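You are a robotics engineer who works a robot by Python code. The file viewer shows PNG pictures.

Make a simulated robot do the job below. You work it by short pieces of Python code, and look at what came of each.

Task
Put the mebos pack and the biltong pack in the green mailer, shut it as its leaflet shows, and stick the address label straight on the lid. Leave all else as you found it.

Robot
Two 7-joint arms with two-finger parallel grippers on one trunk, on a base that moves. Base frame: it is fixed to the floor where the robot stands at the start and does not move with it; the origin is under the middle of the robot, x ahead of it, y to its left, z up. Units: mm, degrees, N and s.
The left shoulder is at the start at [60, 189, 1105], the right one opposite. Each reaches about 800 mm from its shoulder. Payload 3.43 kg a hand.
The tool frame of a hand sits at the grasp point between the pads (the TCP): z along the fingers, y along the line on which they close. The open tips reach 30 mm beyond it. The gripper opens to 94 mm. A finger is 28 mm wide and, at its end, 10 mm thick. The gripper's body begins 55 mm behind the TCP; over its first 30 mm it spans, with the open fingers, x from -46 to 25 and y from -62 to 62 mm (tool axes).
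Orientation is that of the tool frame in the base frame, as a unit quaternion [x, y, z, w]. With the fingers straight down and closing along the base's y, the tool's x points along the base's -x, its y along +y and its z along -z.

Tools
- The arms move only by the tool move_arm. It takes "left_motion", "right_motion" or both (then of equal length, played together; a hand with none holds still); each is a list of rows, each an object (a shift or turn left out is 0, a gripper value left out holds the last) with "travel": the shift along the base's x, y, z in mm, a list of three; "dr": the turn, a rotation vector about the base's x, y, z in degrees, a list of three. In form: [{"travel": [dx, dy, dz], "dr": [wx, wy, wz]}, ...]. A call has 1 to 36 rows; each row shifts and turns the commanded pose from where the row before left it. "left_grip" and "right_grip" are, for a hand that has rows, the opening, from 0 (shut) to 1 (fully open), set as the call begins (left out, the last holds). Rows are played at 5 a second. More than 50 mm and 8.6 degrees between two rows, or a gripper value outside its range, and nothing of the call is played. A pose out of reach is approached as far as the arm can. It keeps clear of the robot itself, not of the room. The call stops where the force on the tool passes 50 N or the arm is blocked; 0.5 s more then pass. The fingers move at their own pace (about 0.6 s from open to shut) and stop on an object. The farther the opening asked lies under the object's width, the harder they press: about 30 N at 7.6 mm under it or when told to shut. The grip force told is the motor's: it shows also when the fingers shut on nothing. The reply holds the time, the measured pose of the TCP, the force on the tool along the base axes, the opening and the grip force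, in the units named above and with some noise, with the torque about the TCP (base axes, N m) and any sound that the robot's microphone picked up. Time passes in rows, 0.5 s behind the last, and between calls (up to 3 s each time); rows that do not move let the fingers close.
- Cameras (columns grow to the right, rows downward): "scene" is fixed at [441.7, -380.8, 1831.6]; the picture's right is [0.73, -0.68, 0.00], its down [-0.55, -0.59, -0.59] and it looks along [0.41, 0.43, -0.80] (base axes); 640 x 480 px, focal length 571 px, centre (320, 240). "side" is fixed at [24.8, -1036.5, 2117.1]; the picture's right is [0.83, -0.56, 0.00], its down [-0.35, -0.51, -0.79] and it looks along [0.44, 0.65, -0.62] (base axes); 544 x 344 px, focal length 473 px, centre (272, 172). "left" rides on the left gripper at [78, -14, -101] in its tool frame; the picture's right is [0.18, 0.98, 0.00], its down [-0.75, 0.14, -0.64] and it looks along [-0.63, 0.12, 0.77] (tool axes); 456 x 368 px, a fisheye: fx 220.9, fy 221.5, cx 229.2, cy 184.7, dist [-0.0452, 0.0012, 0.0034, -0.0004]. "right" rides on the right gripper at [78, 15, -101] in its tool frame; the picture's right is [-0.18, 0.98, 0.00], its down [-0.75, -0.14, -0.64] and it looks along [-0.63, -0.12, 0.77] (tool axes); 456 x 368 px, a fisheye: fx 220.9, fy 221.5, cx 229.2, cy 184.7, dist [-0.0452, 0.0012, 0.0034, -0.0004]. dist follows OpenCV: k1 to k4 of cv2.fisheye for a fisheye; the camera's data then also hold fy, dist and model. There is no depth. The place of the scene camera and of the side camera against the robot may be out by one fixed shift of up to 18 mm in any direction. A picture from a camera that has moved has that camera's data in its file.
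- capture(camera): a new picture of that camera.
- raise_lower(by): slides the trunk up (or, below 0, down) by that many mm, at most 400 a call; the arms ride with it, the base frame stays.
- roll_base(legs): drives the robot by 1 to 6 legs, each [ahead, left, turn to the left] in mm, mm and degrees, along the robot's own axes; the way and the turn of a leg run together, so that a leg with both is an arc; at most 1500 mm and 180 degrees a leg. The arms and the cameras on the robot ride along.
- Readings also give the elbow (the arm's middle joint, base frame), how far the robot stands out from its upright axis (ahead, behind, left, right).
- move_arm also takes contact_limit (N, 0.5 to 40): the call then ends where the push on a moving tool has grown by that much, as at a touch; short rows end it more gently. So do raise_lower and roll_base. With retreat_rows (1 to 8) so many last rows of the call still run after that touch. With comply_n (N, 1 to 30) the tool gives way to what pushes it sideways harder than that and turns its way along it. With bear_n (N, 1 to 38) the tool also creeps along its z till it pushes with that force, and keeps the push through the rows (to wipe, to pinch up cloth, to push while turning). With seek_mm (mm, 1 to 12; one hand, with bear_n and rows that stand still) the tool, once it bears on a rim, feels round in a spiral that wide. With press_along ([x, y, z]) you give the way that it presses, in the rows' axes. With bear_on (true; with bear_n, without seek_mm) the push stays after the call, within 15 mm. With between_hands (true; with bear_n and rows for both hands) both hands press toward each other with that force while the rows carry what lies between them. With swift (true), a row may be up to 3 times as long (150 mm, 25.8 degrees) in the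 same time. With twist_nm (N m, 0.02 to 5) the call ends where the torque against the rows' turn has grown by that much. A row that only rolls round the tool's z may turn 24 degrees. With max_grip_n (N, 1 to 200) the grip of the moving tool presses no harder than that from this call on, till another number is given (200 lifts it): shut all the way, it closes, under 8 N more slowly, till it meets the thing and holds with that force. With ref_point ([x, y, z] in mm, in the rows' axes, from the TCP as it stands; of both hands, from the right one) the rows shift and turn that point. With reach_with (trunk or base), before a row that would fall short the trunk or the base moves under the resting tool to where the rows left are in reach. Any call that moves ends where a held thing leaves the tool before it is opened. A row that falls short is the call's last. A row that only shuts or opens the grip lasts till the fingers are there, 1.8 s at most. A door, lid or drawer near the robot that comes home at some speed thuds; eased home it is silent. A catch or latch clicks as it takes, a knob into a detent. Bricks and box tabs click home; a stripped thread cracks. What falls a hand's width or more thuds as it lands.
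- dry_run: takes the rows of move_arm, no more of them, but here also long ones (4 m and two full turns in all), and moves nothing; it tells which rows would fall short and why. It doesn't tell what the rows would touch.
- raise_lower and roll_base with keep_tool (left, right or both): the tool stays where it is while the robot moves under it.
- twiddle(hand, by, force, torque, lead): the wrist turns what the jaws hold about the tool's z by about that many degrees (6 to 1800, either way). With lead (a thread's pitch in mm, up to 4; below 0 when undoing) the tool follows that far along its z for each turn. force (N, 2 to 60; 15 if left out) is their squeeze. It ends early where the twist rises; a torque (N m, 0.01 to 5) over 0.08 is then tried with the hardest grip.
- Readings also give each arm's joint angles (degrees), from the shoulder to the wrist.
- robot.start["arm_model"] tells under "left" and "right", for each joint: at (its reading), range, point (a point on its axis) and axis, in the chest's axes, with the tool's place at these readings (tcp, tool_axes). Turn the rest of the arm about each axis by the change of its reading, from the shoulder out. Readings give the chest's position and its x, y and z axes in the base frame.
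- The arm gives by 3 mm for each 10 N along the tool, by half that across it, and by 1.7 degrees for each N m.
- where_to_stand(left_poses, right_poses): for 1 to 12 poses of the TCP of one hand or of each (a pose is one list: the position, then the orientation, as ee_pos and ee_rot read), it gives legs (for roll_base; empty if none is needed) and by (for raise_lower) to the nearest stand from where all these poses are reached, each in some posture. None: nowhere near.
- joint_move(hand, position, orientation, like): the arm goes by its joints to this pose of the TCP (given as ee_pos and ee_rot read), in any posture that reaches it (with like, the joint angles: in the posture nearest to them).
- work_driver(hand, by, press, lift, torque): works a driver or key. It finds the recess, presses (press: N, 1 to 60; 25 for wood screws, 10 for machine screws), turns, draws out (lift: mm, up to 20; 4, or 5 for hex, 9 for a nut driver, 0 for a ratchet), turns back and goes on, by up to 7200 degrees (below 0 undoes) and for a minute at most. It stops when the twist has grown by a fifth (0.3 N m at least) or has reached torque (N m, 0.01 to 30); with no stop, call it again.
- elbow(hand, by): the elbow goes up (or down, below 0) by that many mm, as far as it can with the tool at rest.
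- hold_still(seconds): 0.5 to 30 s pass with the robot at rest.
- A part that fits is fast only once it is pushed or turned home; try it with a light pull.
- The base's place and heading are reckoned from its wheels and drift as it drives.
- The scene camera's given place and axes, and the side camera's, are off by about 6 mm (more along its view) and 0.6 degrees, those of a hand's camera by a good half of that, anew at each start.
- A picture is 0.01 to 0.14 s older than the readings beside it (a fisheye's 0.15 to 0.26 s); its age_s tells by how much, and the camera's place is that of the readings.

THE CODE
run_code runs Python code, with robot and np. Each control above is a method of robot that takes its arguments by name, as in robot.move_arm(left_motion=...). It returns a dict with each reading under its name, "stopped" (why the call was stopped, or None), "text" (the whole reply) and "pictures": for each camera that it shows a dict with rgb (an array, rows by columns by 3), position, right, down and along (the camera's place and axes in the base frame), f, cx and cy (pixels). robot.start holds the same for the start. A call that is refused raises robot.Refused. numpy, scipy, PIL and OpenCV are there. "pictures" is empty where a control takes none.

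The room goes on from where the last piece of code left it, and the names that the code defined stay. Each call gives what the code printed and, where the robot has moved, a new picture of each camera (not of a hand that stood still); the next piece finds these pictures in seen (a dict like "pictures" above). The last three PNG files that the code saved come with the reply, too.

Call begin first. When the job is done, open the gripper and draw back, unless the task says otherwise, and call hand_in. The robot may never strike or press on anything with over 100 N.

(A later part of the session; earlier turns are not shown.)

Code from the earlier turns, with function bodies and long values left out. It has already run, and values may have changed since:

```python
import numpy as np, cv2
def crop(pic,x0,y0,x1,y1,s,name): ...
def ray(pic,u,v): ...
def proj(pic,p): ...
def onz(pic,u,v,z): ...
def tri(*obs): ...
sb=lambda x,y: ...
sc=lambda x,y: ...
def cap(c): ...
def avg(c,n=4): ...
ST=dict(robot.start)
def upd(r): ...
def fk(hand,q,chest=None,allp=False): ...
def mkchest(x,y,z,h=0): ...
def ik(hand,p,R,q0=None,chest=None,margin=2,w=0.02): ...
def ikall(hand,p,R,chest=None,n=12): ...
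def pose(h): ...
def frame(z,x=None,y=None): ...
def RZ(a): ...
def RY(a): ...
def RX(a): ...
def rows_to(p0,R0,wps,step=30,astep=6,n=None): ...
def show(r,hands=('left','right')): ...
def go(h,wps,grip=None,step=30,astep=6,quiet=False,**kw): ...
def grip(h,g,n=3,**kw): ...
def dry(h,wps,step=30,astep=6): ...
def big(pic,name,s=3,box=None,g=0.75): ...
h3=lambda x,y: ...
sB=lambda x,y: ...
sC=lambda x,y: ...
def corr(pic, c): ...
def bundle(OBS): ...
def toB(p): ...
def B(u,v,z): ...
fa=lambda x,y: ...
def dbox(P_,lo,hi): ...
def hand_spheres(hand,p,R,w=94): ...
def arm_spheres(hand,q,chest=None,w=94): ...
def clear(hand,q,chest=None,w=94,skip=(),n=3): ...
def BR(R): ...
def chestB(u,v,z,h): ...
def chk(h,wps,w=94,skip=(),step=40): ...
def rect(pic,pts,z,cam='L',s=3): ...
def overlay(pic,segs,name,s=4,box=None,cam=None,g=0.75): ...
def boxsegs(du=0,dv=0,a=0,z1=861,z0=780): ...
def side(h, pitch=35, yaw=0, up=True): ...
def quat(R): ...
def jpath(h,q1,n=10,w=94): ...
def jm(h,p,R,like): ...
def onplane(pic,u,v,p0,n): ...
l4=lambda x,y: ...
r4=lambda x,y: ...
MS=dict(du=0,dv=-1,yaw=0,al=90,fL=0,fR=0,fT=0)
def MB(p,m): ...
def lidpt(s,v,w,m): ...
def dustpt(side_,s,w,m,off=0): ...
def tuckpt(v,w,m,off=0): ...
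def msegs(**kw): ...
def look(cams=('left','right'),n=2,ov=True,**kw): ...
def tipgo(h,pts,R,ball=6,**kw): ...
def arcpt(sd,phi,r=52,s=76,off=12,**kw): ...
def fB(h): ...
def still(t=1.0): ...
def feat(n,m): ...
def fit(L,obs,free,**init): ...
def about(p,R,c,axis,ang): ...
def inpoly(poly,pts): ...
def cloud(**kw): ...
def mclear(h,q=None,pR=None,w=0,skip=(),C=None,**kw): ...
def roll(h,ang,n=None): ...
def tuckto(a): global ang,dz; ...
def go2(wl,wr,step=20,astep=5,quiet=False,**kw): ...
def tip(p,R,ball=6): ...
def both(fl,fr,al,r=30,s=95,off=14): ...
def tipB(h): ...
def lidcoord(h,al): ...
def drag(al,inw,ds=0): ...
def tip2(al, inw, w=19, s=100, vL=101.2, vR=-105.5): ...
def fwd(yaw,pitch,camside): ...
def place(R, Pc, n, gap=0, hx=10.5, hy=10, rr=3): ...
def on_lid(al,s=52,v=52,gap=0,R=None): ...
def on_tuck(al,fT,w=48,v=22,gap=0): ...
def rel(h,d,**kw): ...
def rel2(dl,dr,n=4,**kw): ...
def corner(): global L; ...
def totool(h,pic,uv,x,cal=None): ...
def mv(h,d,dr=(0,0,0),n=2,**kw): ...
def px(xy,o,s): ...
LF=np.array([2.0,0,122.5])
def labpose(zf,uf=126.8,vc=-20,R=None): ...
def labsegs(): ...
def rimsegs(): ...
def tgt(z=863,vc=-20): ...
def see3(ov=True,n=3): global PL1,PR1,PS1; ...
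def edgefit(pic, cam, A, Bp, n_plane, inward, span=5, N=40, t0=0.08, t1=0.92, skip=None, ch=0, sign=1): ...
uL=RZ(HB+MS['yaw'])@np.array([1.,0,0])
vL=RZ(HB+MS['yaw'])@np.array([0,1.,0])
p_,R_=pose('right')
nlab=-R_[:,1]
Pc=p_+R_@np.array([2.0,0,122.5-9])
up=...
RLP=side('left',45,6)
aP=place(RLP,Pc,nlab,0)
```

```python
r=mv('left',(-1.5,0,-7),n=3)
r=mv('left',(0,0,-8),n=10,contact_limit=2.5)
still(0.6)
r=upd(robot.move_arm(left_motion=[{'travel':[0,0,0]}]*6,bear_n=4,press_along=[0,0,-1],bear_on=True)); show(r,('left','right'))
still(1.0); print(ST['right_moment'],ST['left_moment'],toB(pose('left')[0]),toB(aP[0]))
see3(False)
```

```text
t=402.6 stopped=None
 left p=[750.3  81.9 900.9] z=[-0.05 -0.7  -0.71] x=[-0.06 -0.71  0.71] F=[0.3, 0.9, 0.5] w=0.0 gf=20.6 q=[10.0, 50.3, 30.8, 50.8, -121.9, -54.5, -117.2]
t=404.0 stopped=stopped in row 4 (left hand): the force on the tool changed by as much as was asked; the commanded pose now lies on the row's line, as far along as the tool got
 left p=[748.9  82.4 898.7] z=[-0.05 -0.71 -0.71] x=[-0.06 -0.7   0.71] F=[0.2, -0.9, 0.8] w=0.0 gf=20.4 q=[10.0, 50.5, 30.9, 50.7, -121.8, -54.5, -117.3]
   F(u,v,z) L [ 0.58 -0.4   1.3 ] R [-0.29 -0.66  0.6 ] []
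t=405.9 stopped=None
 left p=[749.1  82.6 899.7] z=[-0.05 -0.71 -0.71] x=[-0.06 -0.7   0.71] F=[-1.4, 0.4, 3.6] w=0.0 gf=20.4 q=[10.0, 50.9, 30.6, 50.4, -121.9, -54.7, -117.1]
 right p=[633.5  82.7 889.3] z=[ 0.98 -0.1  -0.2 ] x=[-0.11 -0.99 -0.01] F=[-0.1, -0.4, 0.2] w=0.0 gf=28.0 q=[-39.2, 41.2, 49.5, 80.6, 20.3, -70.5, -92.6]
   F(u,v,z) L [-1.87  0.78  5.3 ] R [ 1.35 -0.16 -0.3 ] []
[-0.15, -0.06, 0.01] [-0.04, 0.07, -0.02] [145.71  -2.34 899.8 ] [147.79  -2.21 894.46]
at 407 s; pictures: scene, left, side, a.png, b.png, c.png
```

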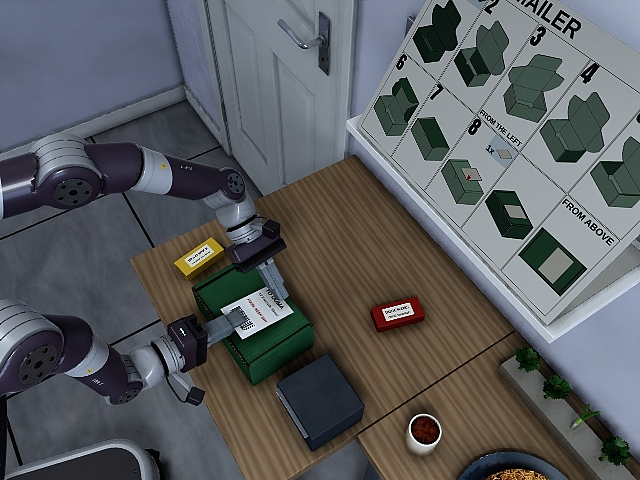

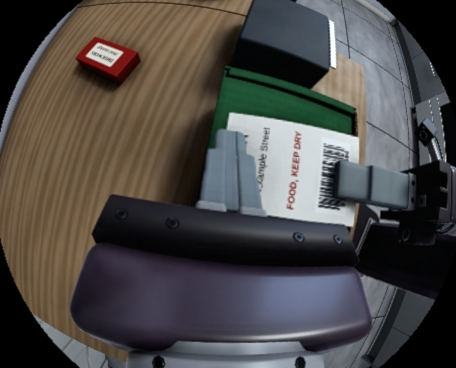

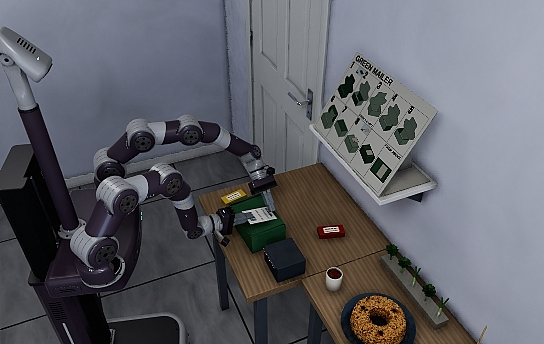

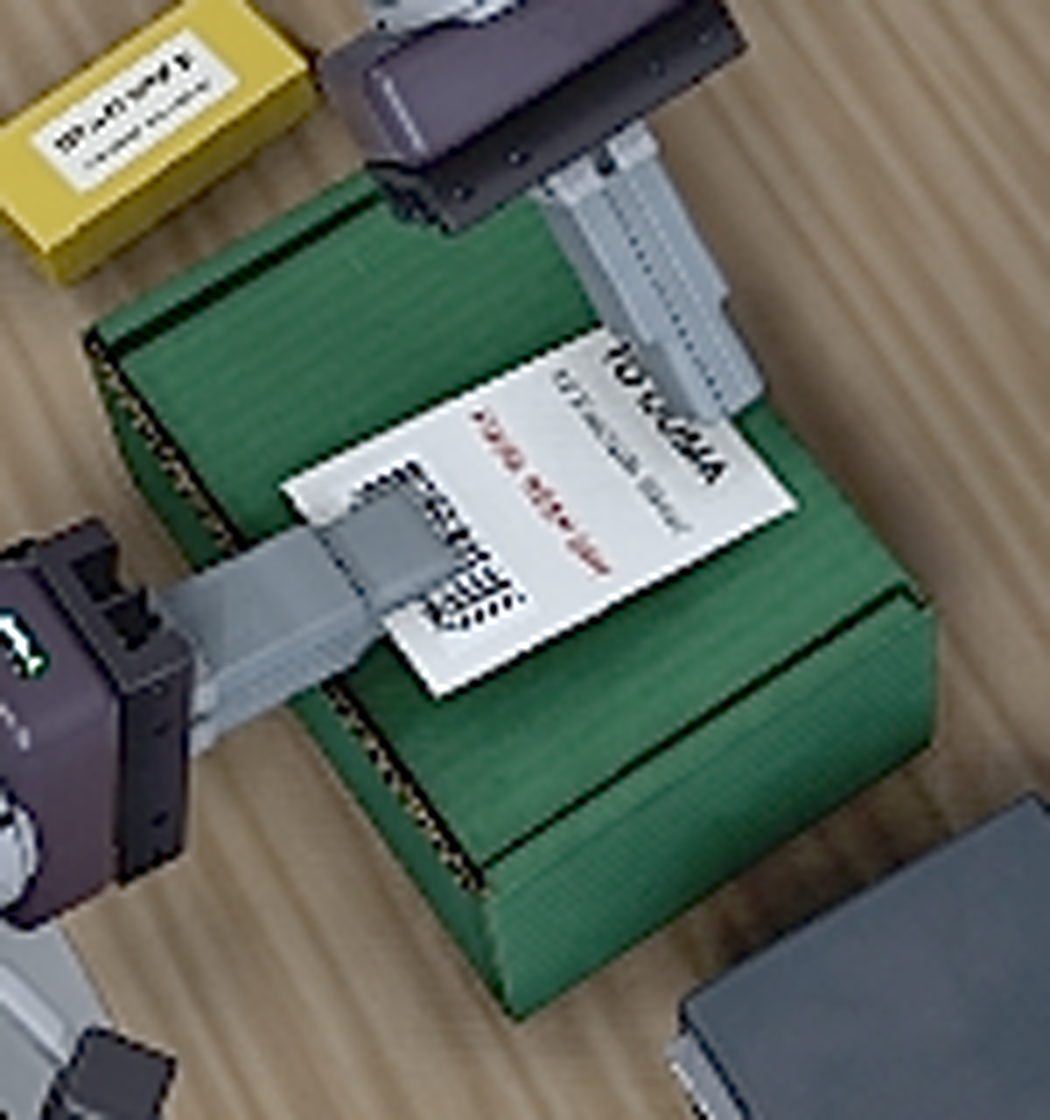

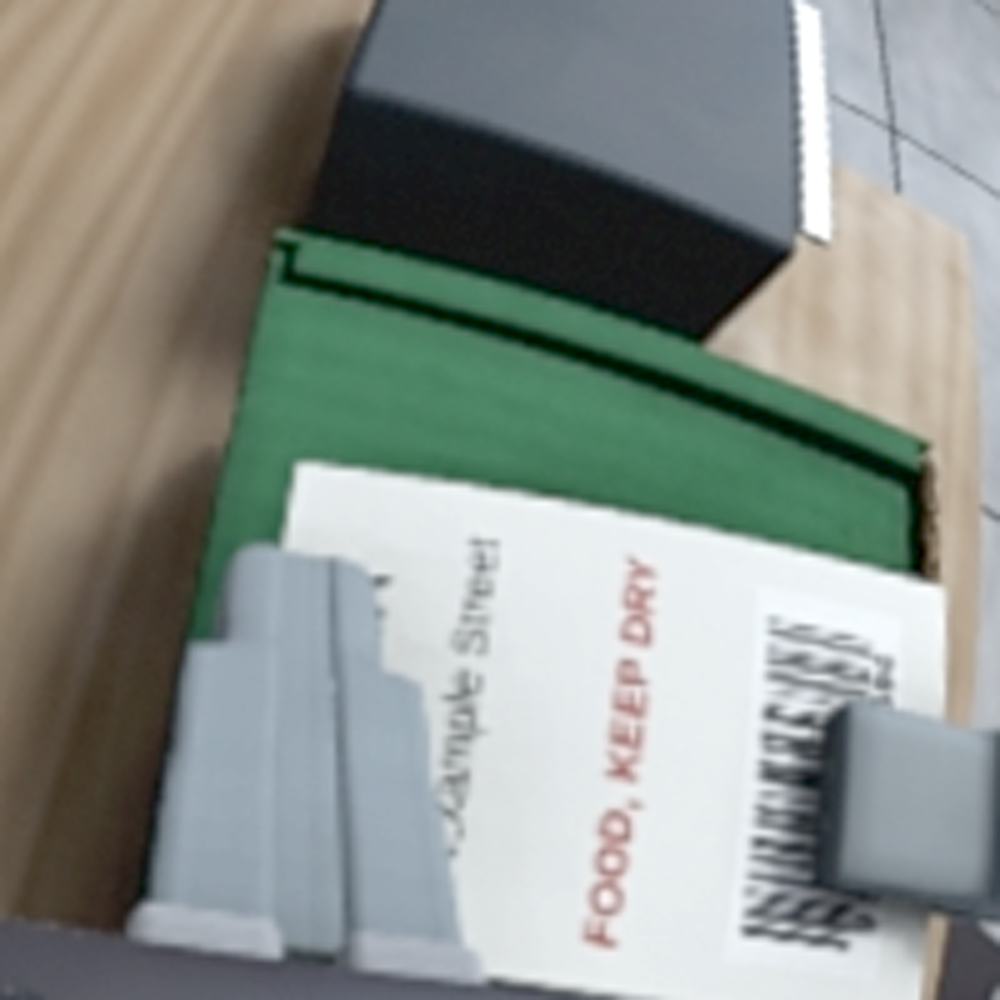

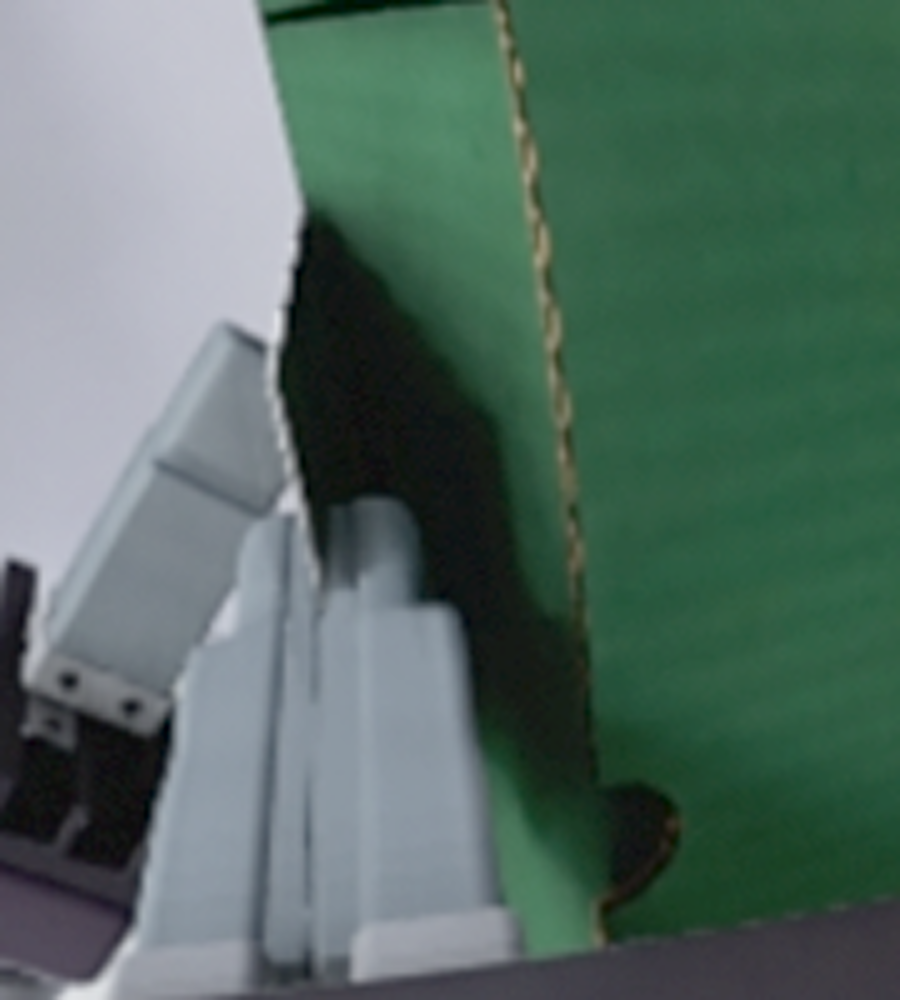

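```python
r=grip('right',0.07,4); still(0.8); print(toB(pose('left')[0]))
see3(False)
```

```text
t=408.1 stopped=None
 right p=[633.5  82.5 889.2] z=[ 0.97 -0.1  -0.2 ] x=[-0.11 -0.99 -0.01] F=[0.3, -0.8, -1.0] w=6.3 gf=0.2 q=[-39.2, 41.1, 49.5, 80.7, 20.3, -70.5, -92.6]
   F(u,v,z) L [-0.18 -0.13  3.3 ] R [-0.86  0.25 -1.1 ] []
[145.77  -2.12 899.4 ]
at 409 s; pictures: scene, right, side, a.png, b.png, c.png
```

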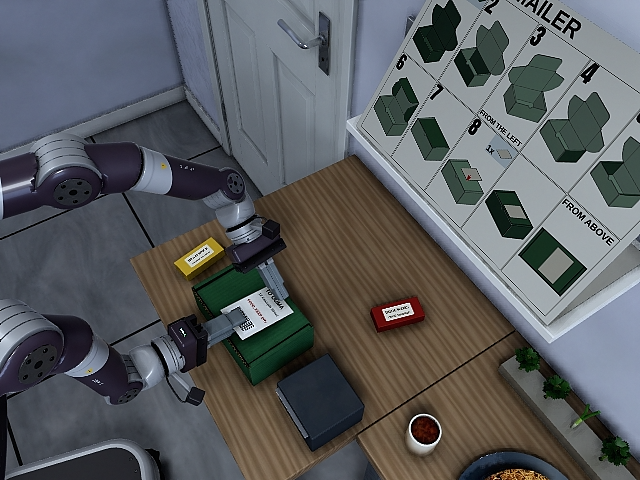

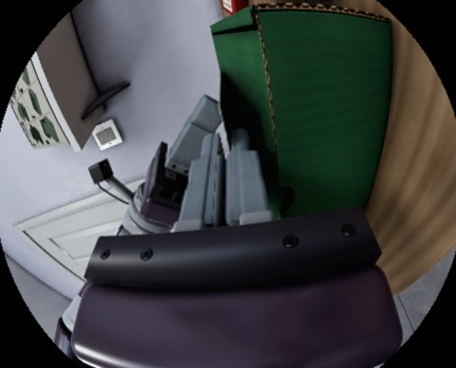

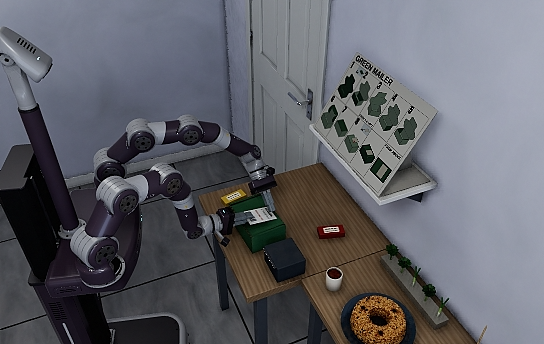

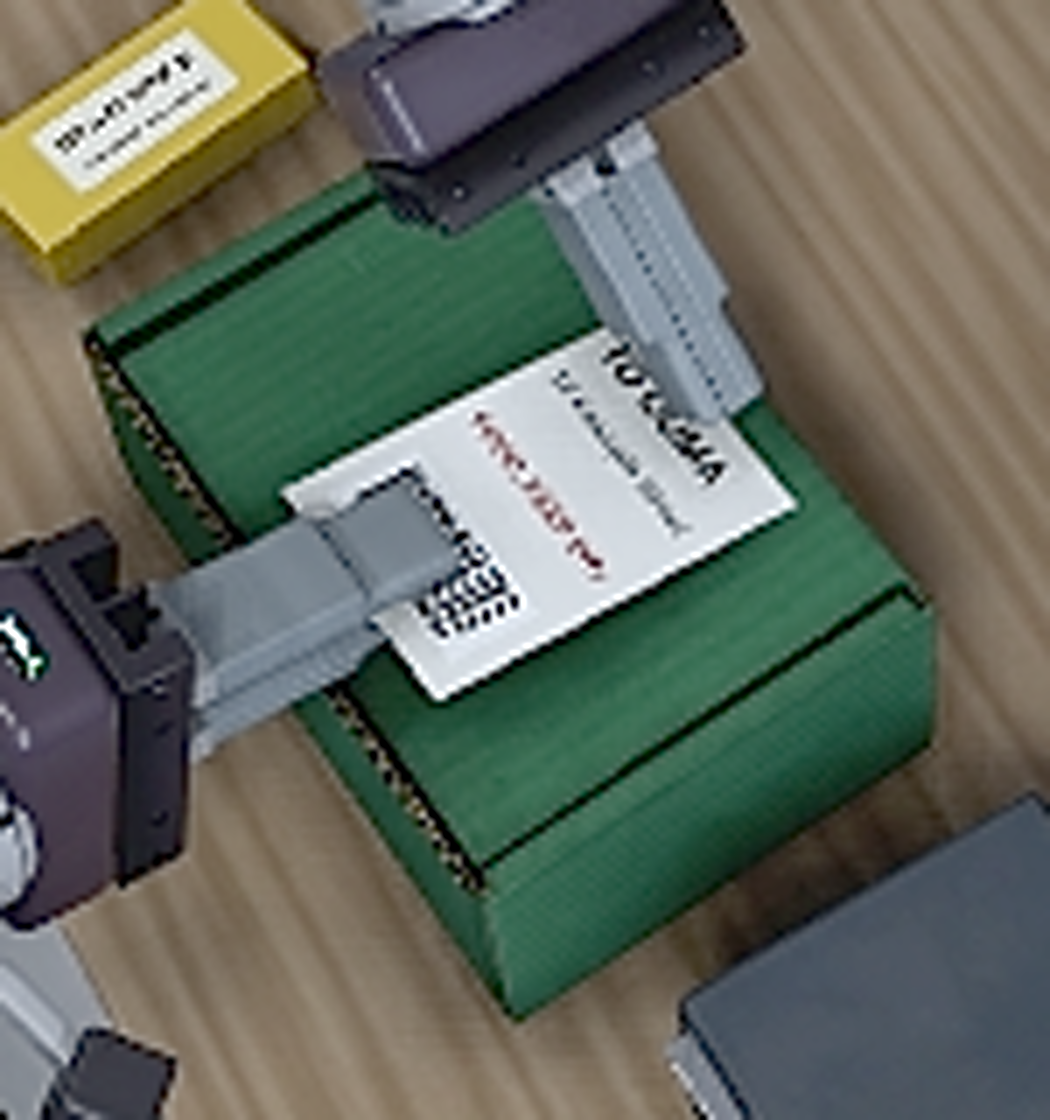

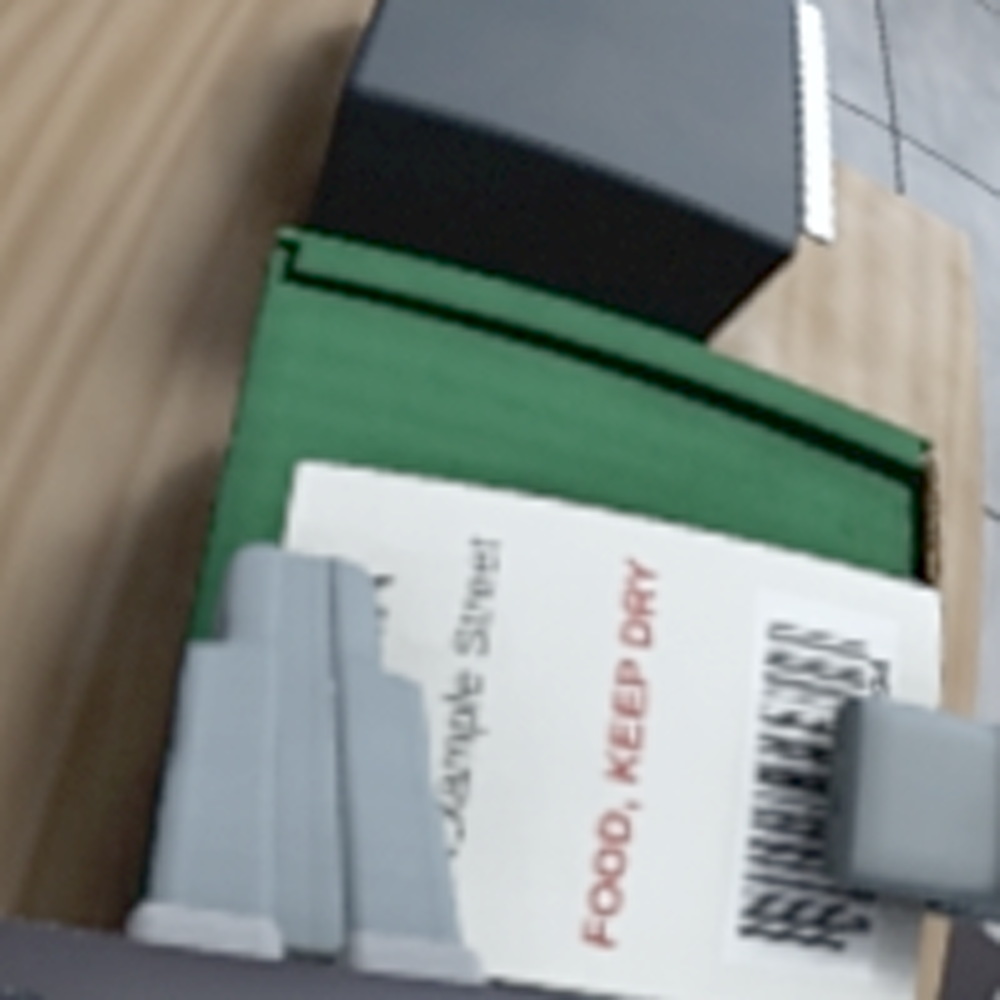

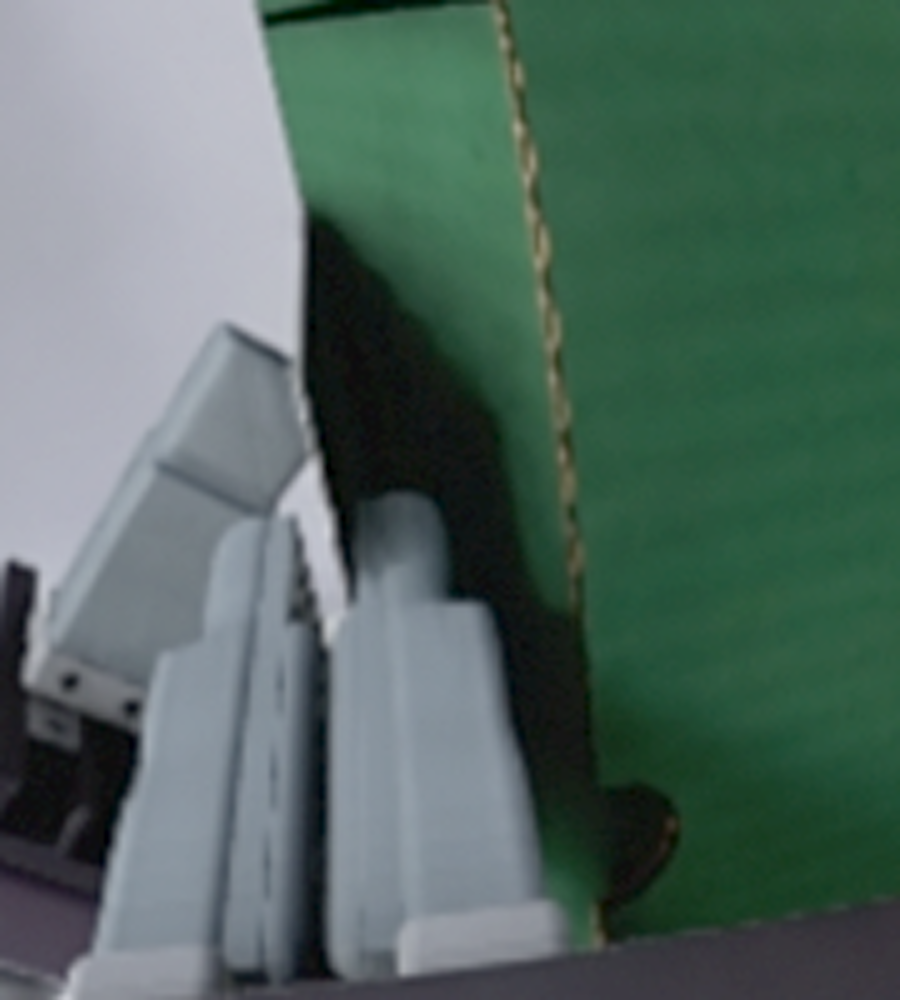

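```python
cy,sy=np.cos(np.radians(4.2)),np.sin(np.radians(4.2))
r=mv('right',(-14*cy,-14*sy,-1.5),n=8,contact_limit=4); still(0.6); print(toB(pose('left')[0]),toB(pose('right')[0]))
see3(False)
```

```text
t=410.8 stopped=None
 right p=[620.5  82.4 888.7] z=[ 0.97 -0.1  -0.2 ] x=[-0.11 -0.99 -0.01] F=[-0.2, 0.3, -0.1] w=6.3 gf=0.0 q=[-40.0, 39.8, 51.1, 82.7, 20.9, -72.6, -91.9]
   F(u,v,z) L [ 0.74 -0.17  2.3 ] R [-0.18 -0.13 -0.2 ] []
[146.17  -1.54 897.8 ] [ 19.34 -25.66 888.7 ]
at 411 s; pictures: scene, right, side, a.png, b.png, c.png
```

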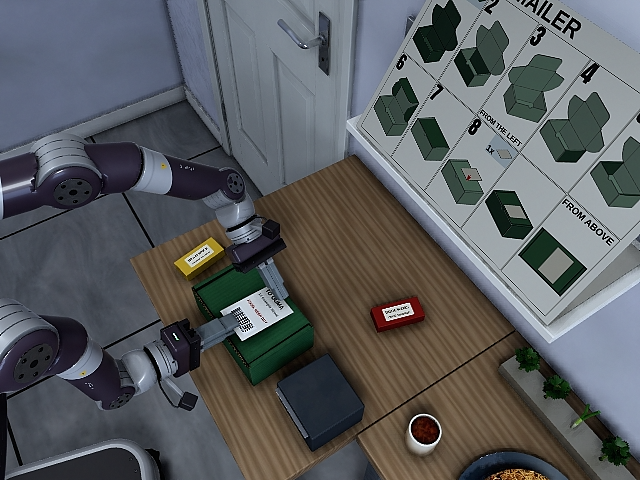

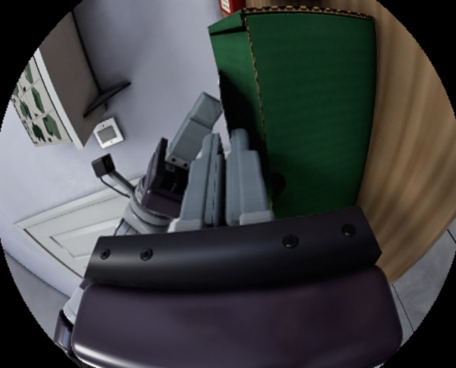

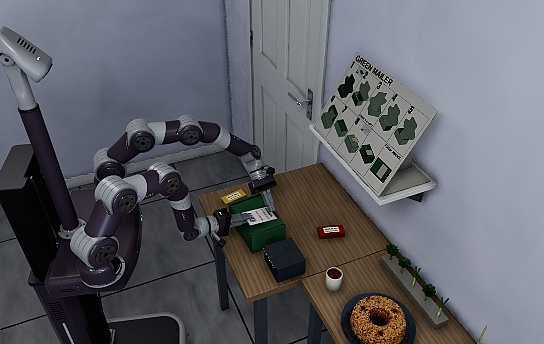

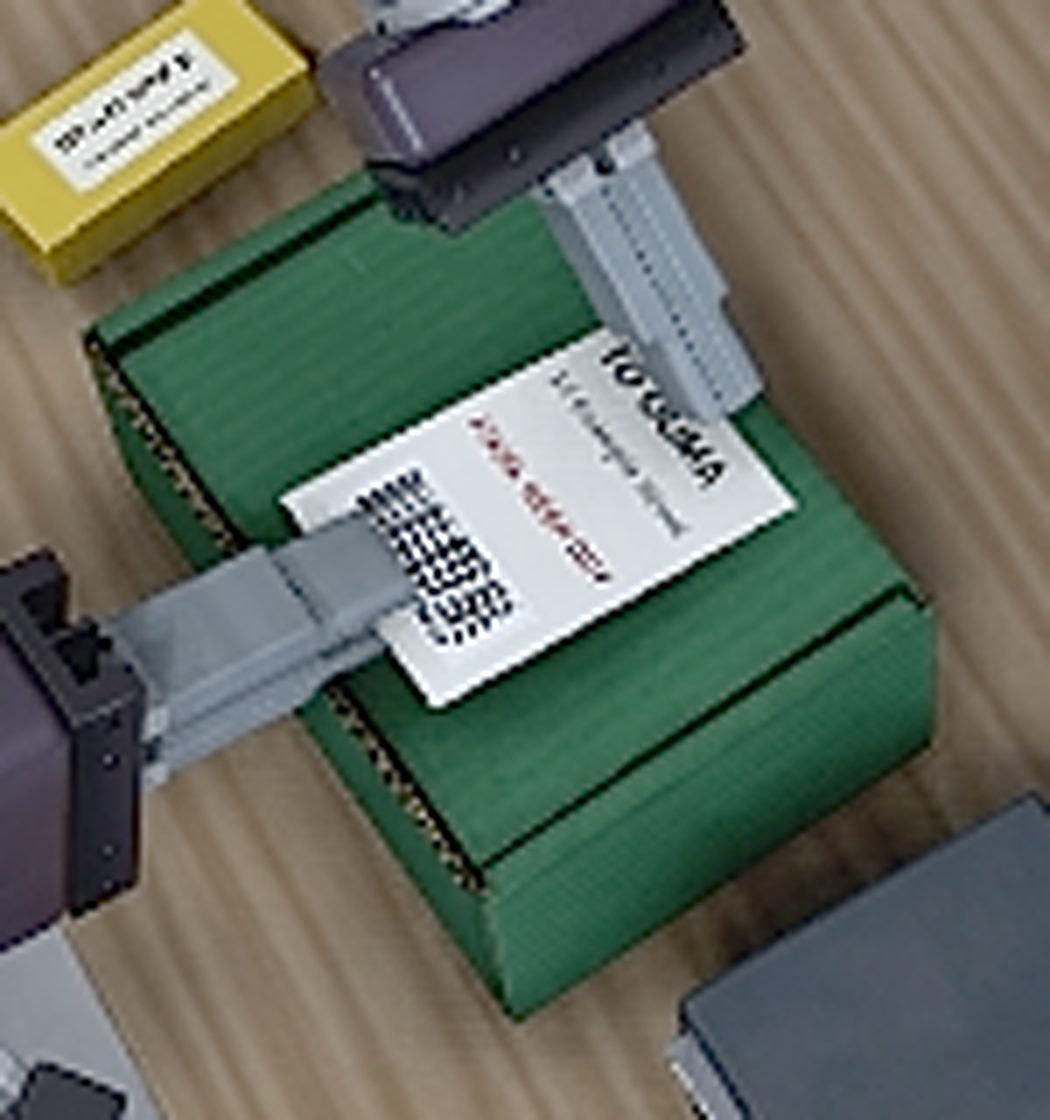

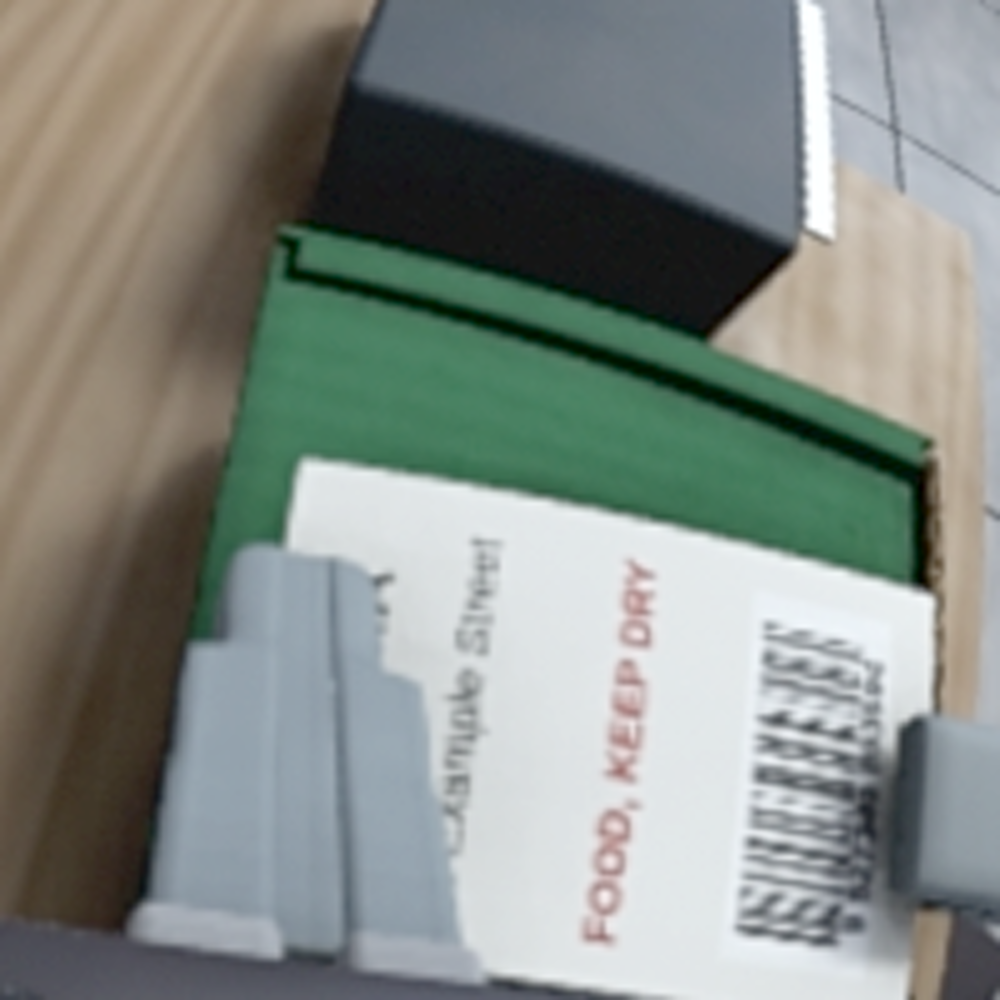

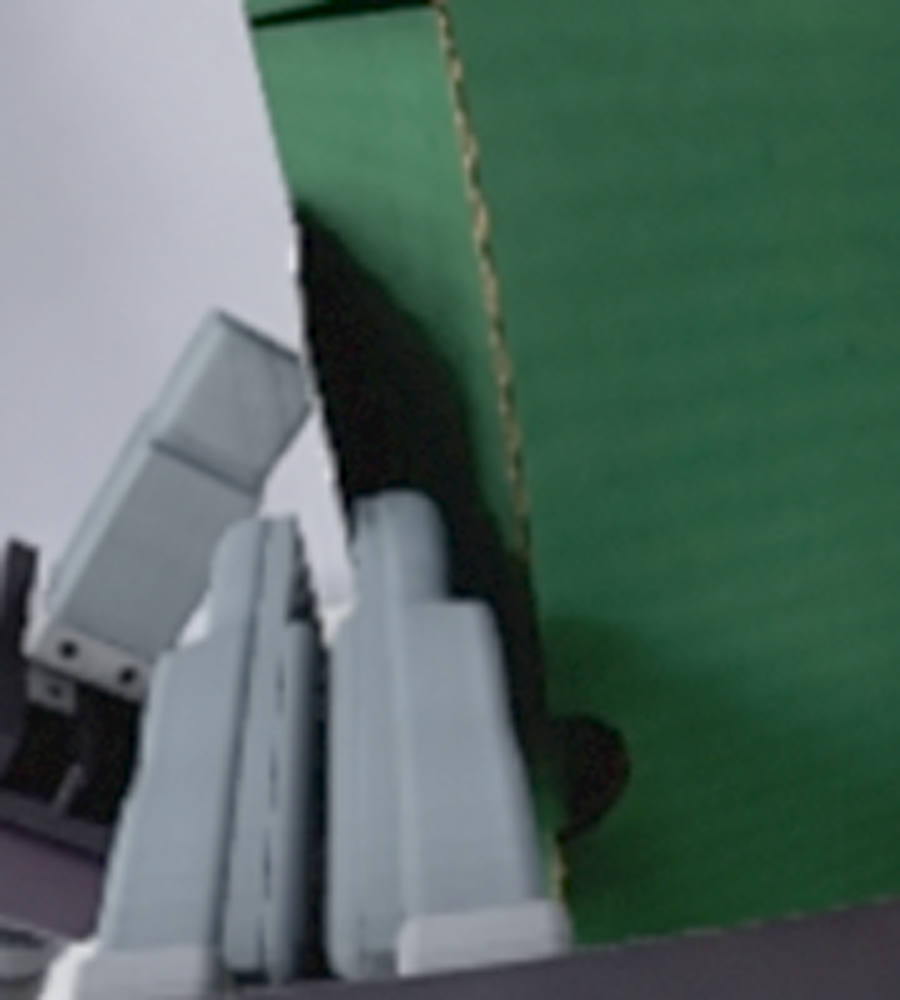

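```python
r=mv('right',(-3*cy,-3*sy,-2.5),n=3,contact_limit=4)
r=mv('right',(-16*cy,-16*sy,0),n=12,contact_limit=4); still(1.0); print(toB(pose('left')[0]),toB(pose('right')[0])); print([ (k,r[k]) for k in r if 'sound' in k or 'heard' in k])
see3(False)
```

```text
t=412.3 stopped=None
 right p=[617.8  84.8 885.8] z=[ 0.97 -0.11 -0.2 ] x=[-0.11 -0.99 -0.01] F=[-0.6, 0.1, -0.3] w=6.3 gf=0.1 q=[-40.2, 40.1, 51.4, 82.7, 21.0, -73.1, -91.6]
t=415.1 stopped=None
 right p=[603.   84.7 886.6] z=[ 0.97 -0.1  -0.2 ] x=[-0.11 -0.99 -0.01] F=[0.7, -0.2, -0.1] w=6.3 gf=0.0 q=[-41.2, 38.5, 53.1, 84.9, 21.8, -75.4, -90.8]
   F(u,v,z) L [-1.19 -0.72  3.8 ] R [ 0.29 -0.46  0.9 ] []
[146.4   -1.09 895.8 ] [  1.71 -26.53 886.5 ]
[]
at 416 s; pictures: scene, right, side, a.png, b.png, c.png
```

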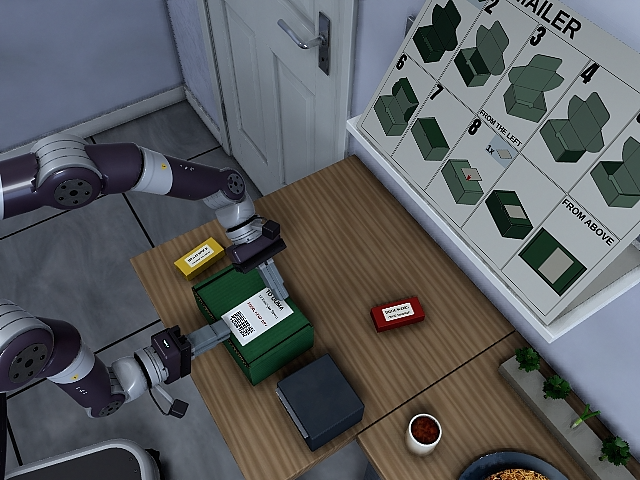

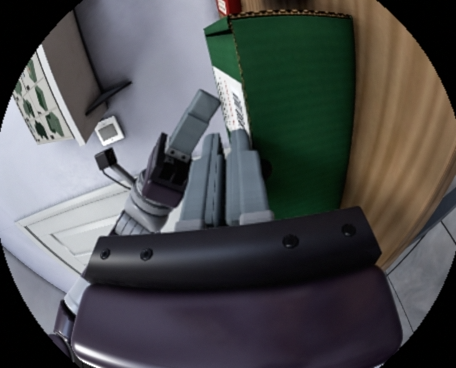

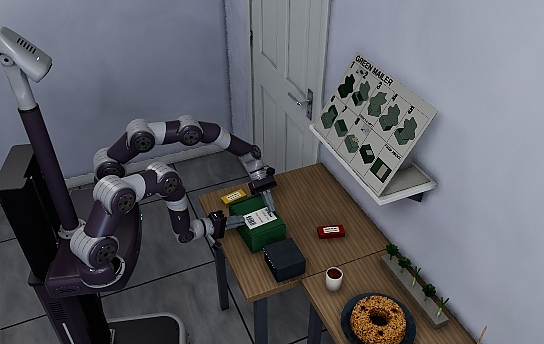

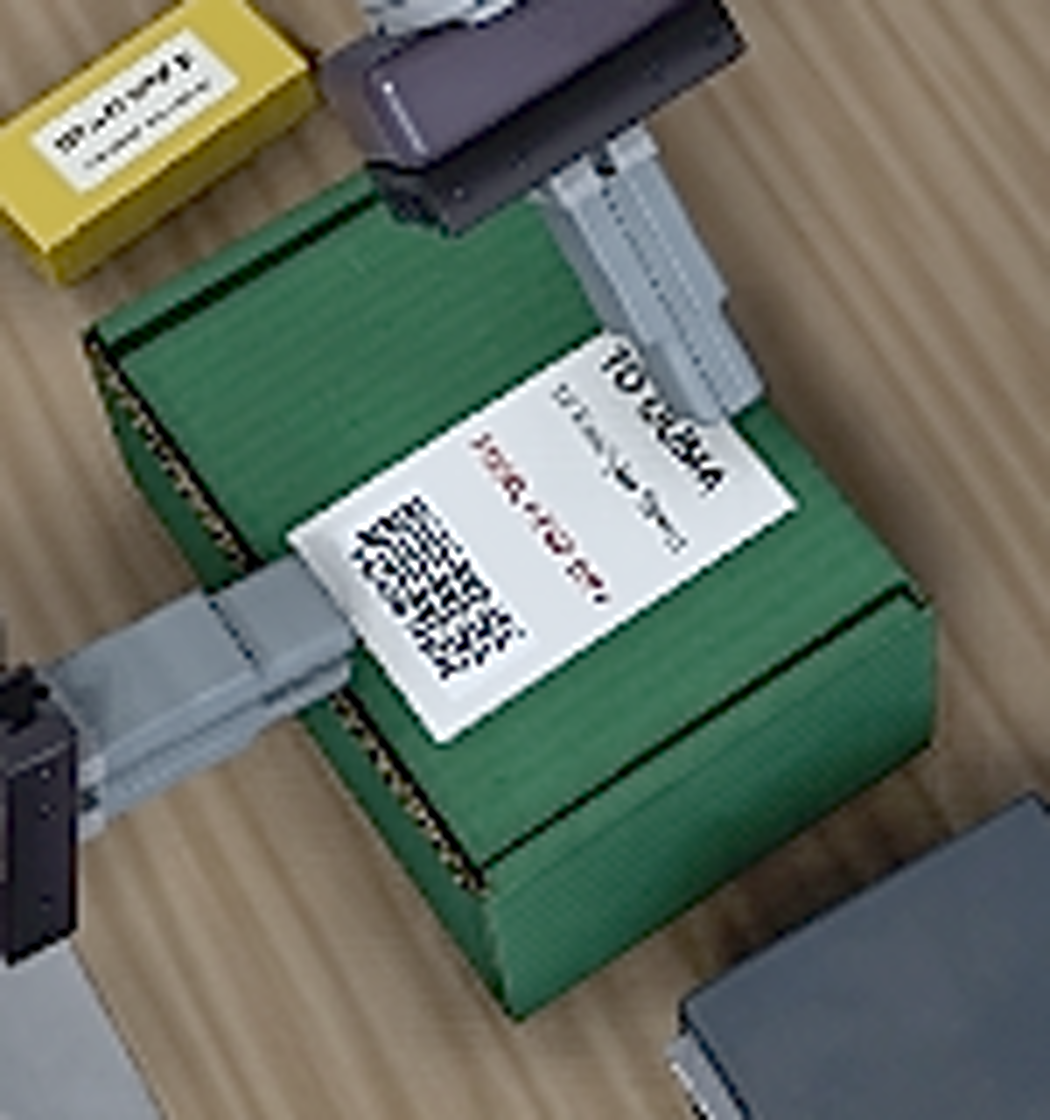

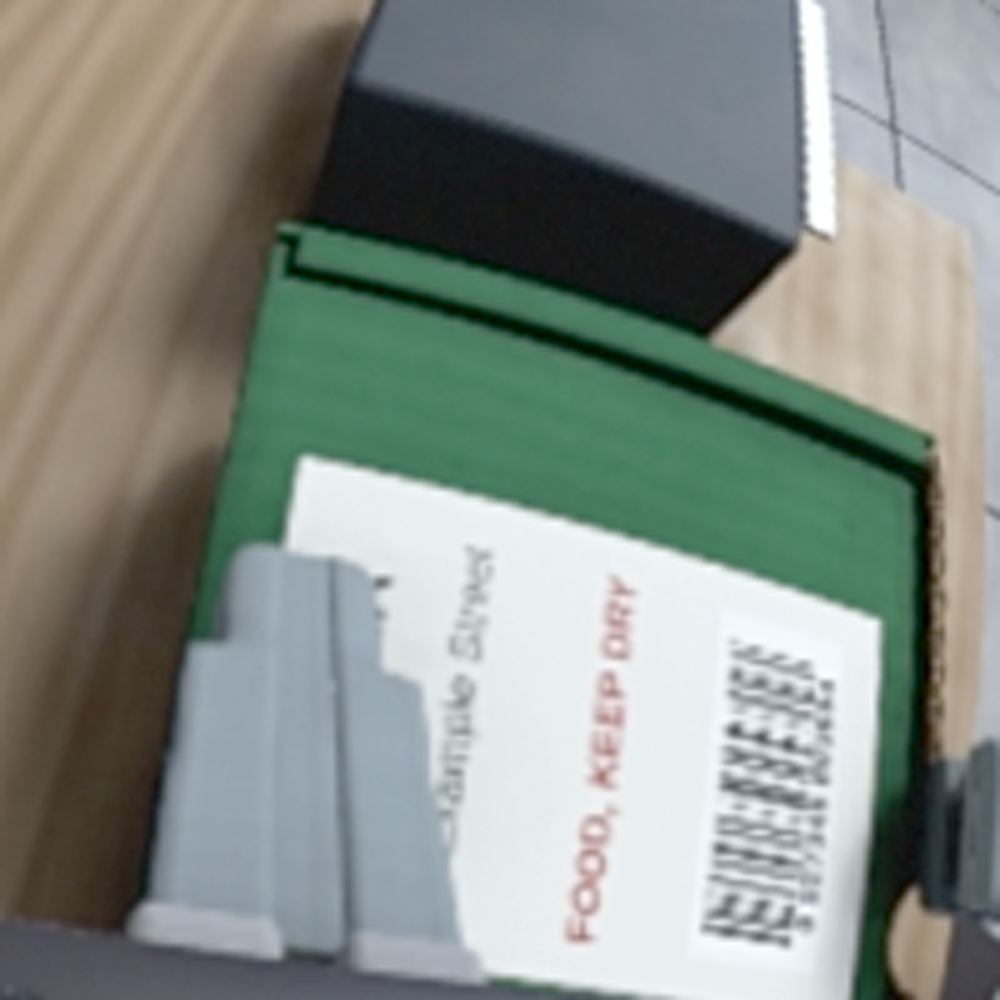

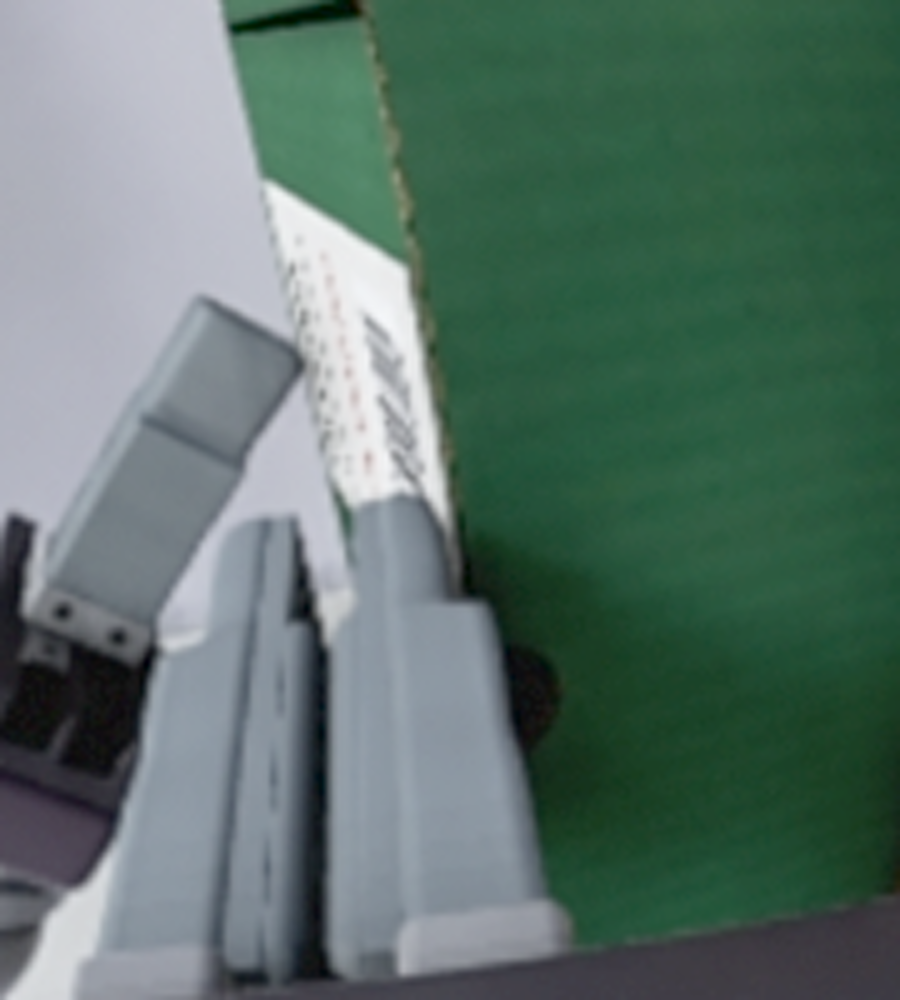

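```python
r=mv('right',(-25,0,10),n=3)
r=mv('right',(-20,-90,90),n=8)
PS2=avg('scene',6)
def labmeas(P,z=864.5,vc=-20,ov='a.png'):
    c=[MB(q,MS) for q in [(13.2,vc+38.3,z-2),(126.8,vc+38.3,z),(126.8,vc-38.3,z),(13.2,vc-38.3,z-2)]]
    print('label left ',np.round(edgefit(P,'S',c[0],c[1],None,-vL,t1=.8),2))
    print('label right',np.round(edgefit(P,'S',c[3],c[2],None,vL),2))
    print('label near ',np.round(edgefit(P,'S',c[0],c[3],None,uL),2))
    print('box right gap',np.round(edgefit(P,'S',MB((8,-92,862),MS),MB((130,-92,864),MS),None,vL,span=4,ch=1),2))
    print('box front bottom',np.round(edgefit(P,'S',MB((0,100,780),MS),MB((0,-100,780),MS),None,-uL,span=7),2))
labmeas(PS2)
big(PS2,'a.png',7,(180,240,330,400),0.6)
still(0.5)
```

```text
t=417.1 stopped=None
 right p=[577.   89.2 895.4] z=[ 0.97 -0.1  -0.2 ] x=[-0.11 -0.99 -0.01] F=[-0.1, -0.5, 0.1] w=6.3 gf=0.0 q=[-43.2, 34.4, 55.3, 89.7, 23.6, -78.1, -89.7]
t=419.2 stopped=None
 right p=[540.3   5.8 985.9] z=[ 0.97 -0.1  -0.2 ] x=[-0.11 -0.99 -0.01] F=[-0.6, 0.4, -0.8] w=6.3 gf=0.1 q=[-26.1, 11.6, 55.2, 111.1, 6.4, -76.5, -89.7]
label left  [-0.34  0.41  0.23]
label right [0.34 0.09 0.14]
label near  [ 0.46 -1.14  0.17]
box right gap [-0.07 -0.32  0.24]
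box front bottom [0.2  2.61 0.44]
   F(u,v,z) L [-3.02  0.97  3.2 ] R [-0.55 -0.3  -0.4 ] []
at 420 s; pictures: scene, right, side, a.png
```

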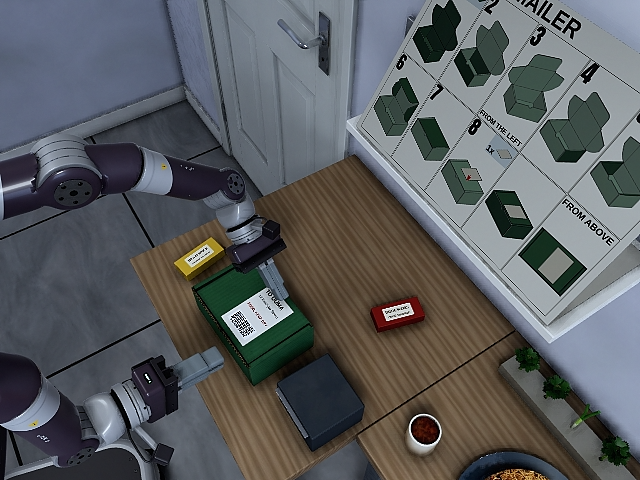

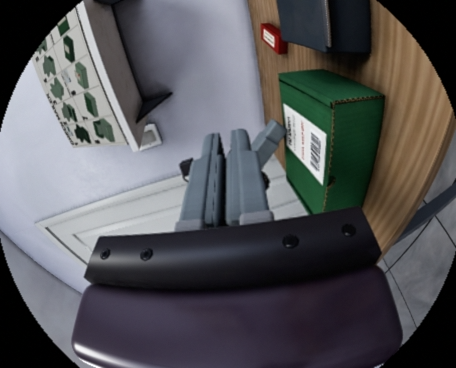

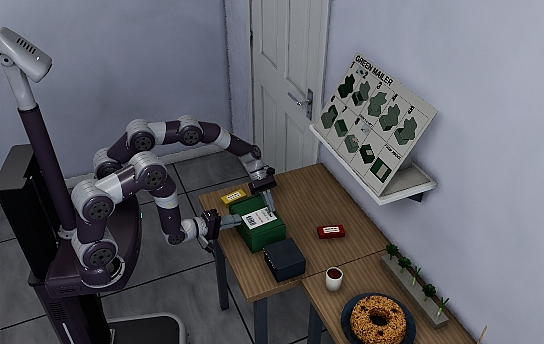

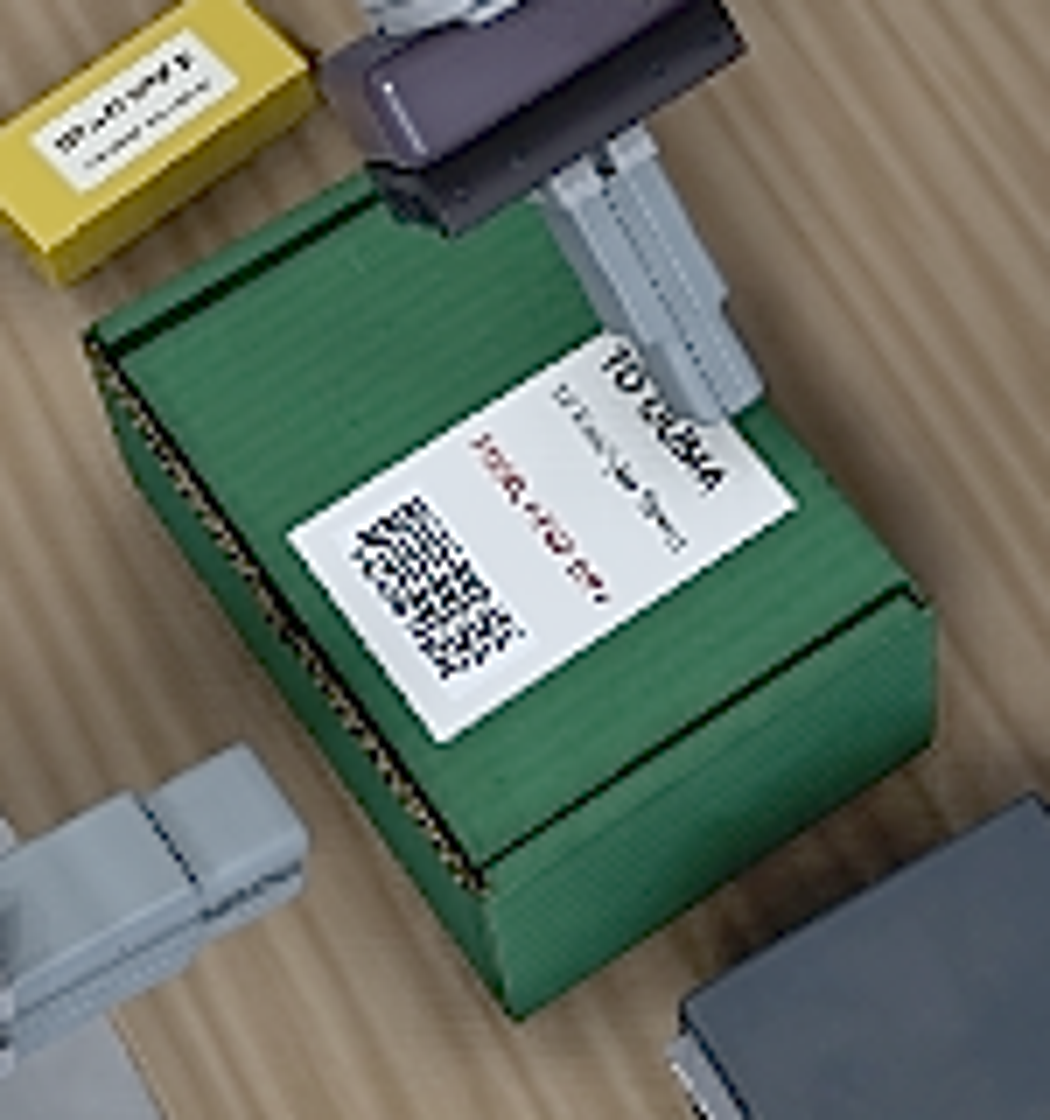

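```python
def tcp_at(u,v,z): return MB((u,v+14,z),MS)
def press(u,v,F=7,n=7):
    r=mv('left',(0,0,14),n=2) if toB(pose('left')[0])[2]<903 else None
    go('left',[(tcp_at(u,v,910),RLP)],step=15,quiet=True)
    go('left',[(tcp_at(u,v,900),RLP)],step=6,quiet=True)
    rows=[{'travel':[0,0,-0.8]}]*14
    r=upd(robot.move_arm(left_motion=rows,contact_limit=3.0)); z0=ST['left_ee_pos'][2]; st=r['stopped']
    if not st:
        print('no touch',z0); return r
    r=upd(robot.move_arm(left_motion=[{'travel':[0,0,0]}]*n,bear_n=F,press_along=[0,0,-1]))
    print('press',(u,v),'touch z',z0,'z',ST['left_ee_pos'][2],'F',fB('left'),r['stopped'],[l for l in r['text'].split('\n') if 'sound' in l or 'hear' in l])
    return r
r=press(70,-20)
still(1.0)
see3(False)
```

```text
t=420.6 stopped=None
 left p=[750.9  82.1 908.4] z=[-0.05 -0.71 -0.71] x=[-0.06 -0.7   0.71] F=[-0.3, 0.5, 0.9] w=0.0 gf=20.6 q=[10.1, 49.4, 30.5, 51.2, -122.4, -55.0, -116.3]
press (70, -20) touch z 896.1 z 895.6 F [-0.61 -0.01  7.4 ] None []
   F(u,v,z) L [-0.19  0.47  6.8 ] R [ 0.38 -0.44 -0.8 ] []
at 428 s; pictures: scene, left, side, a.png, b.png, c.png
```

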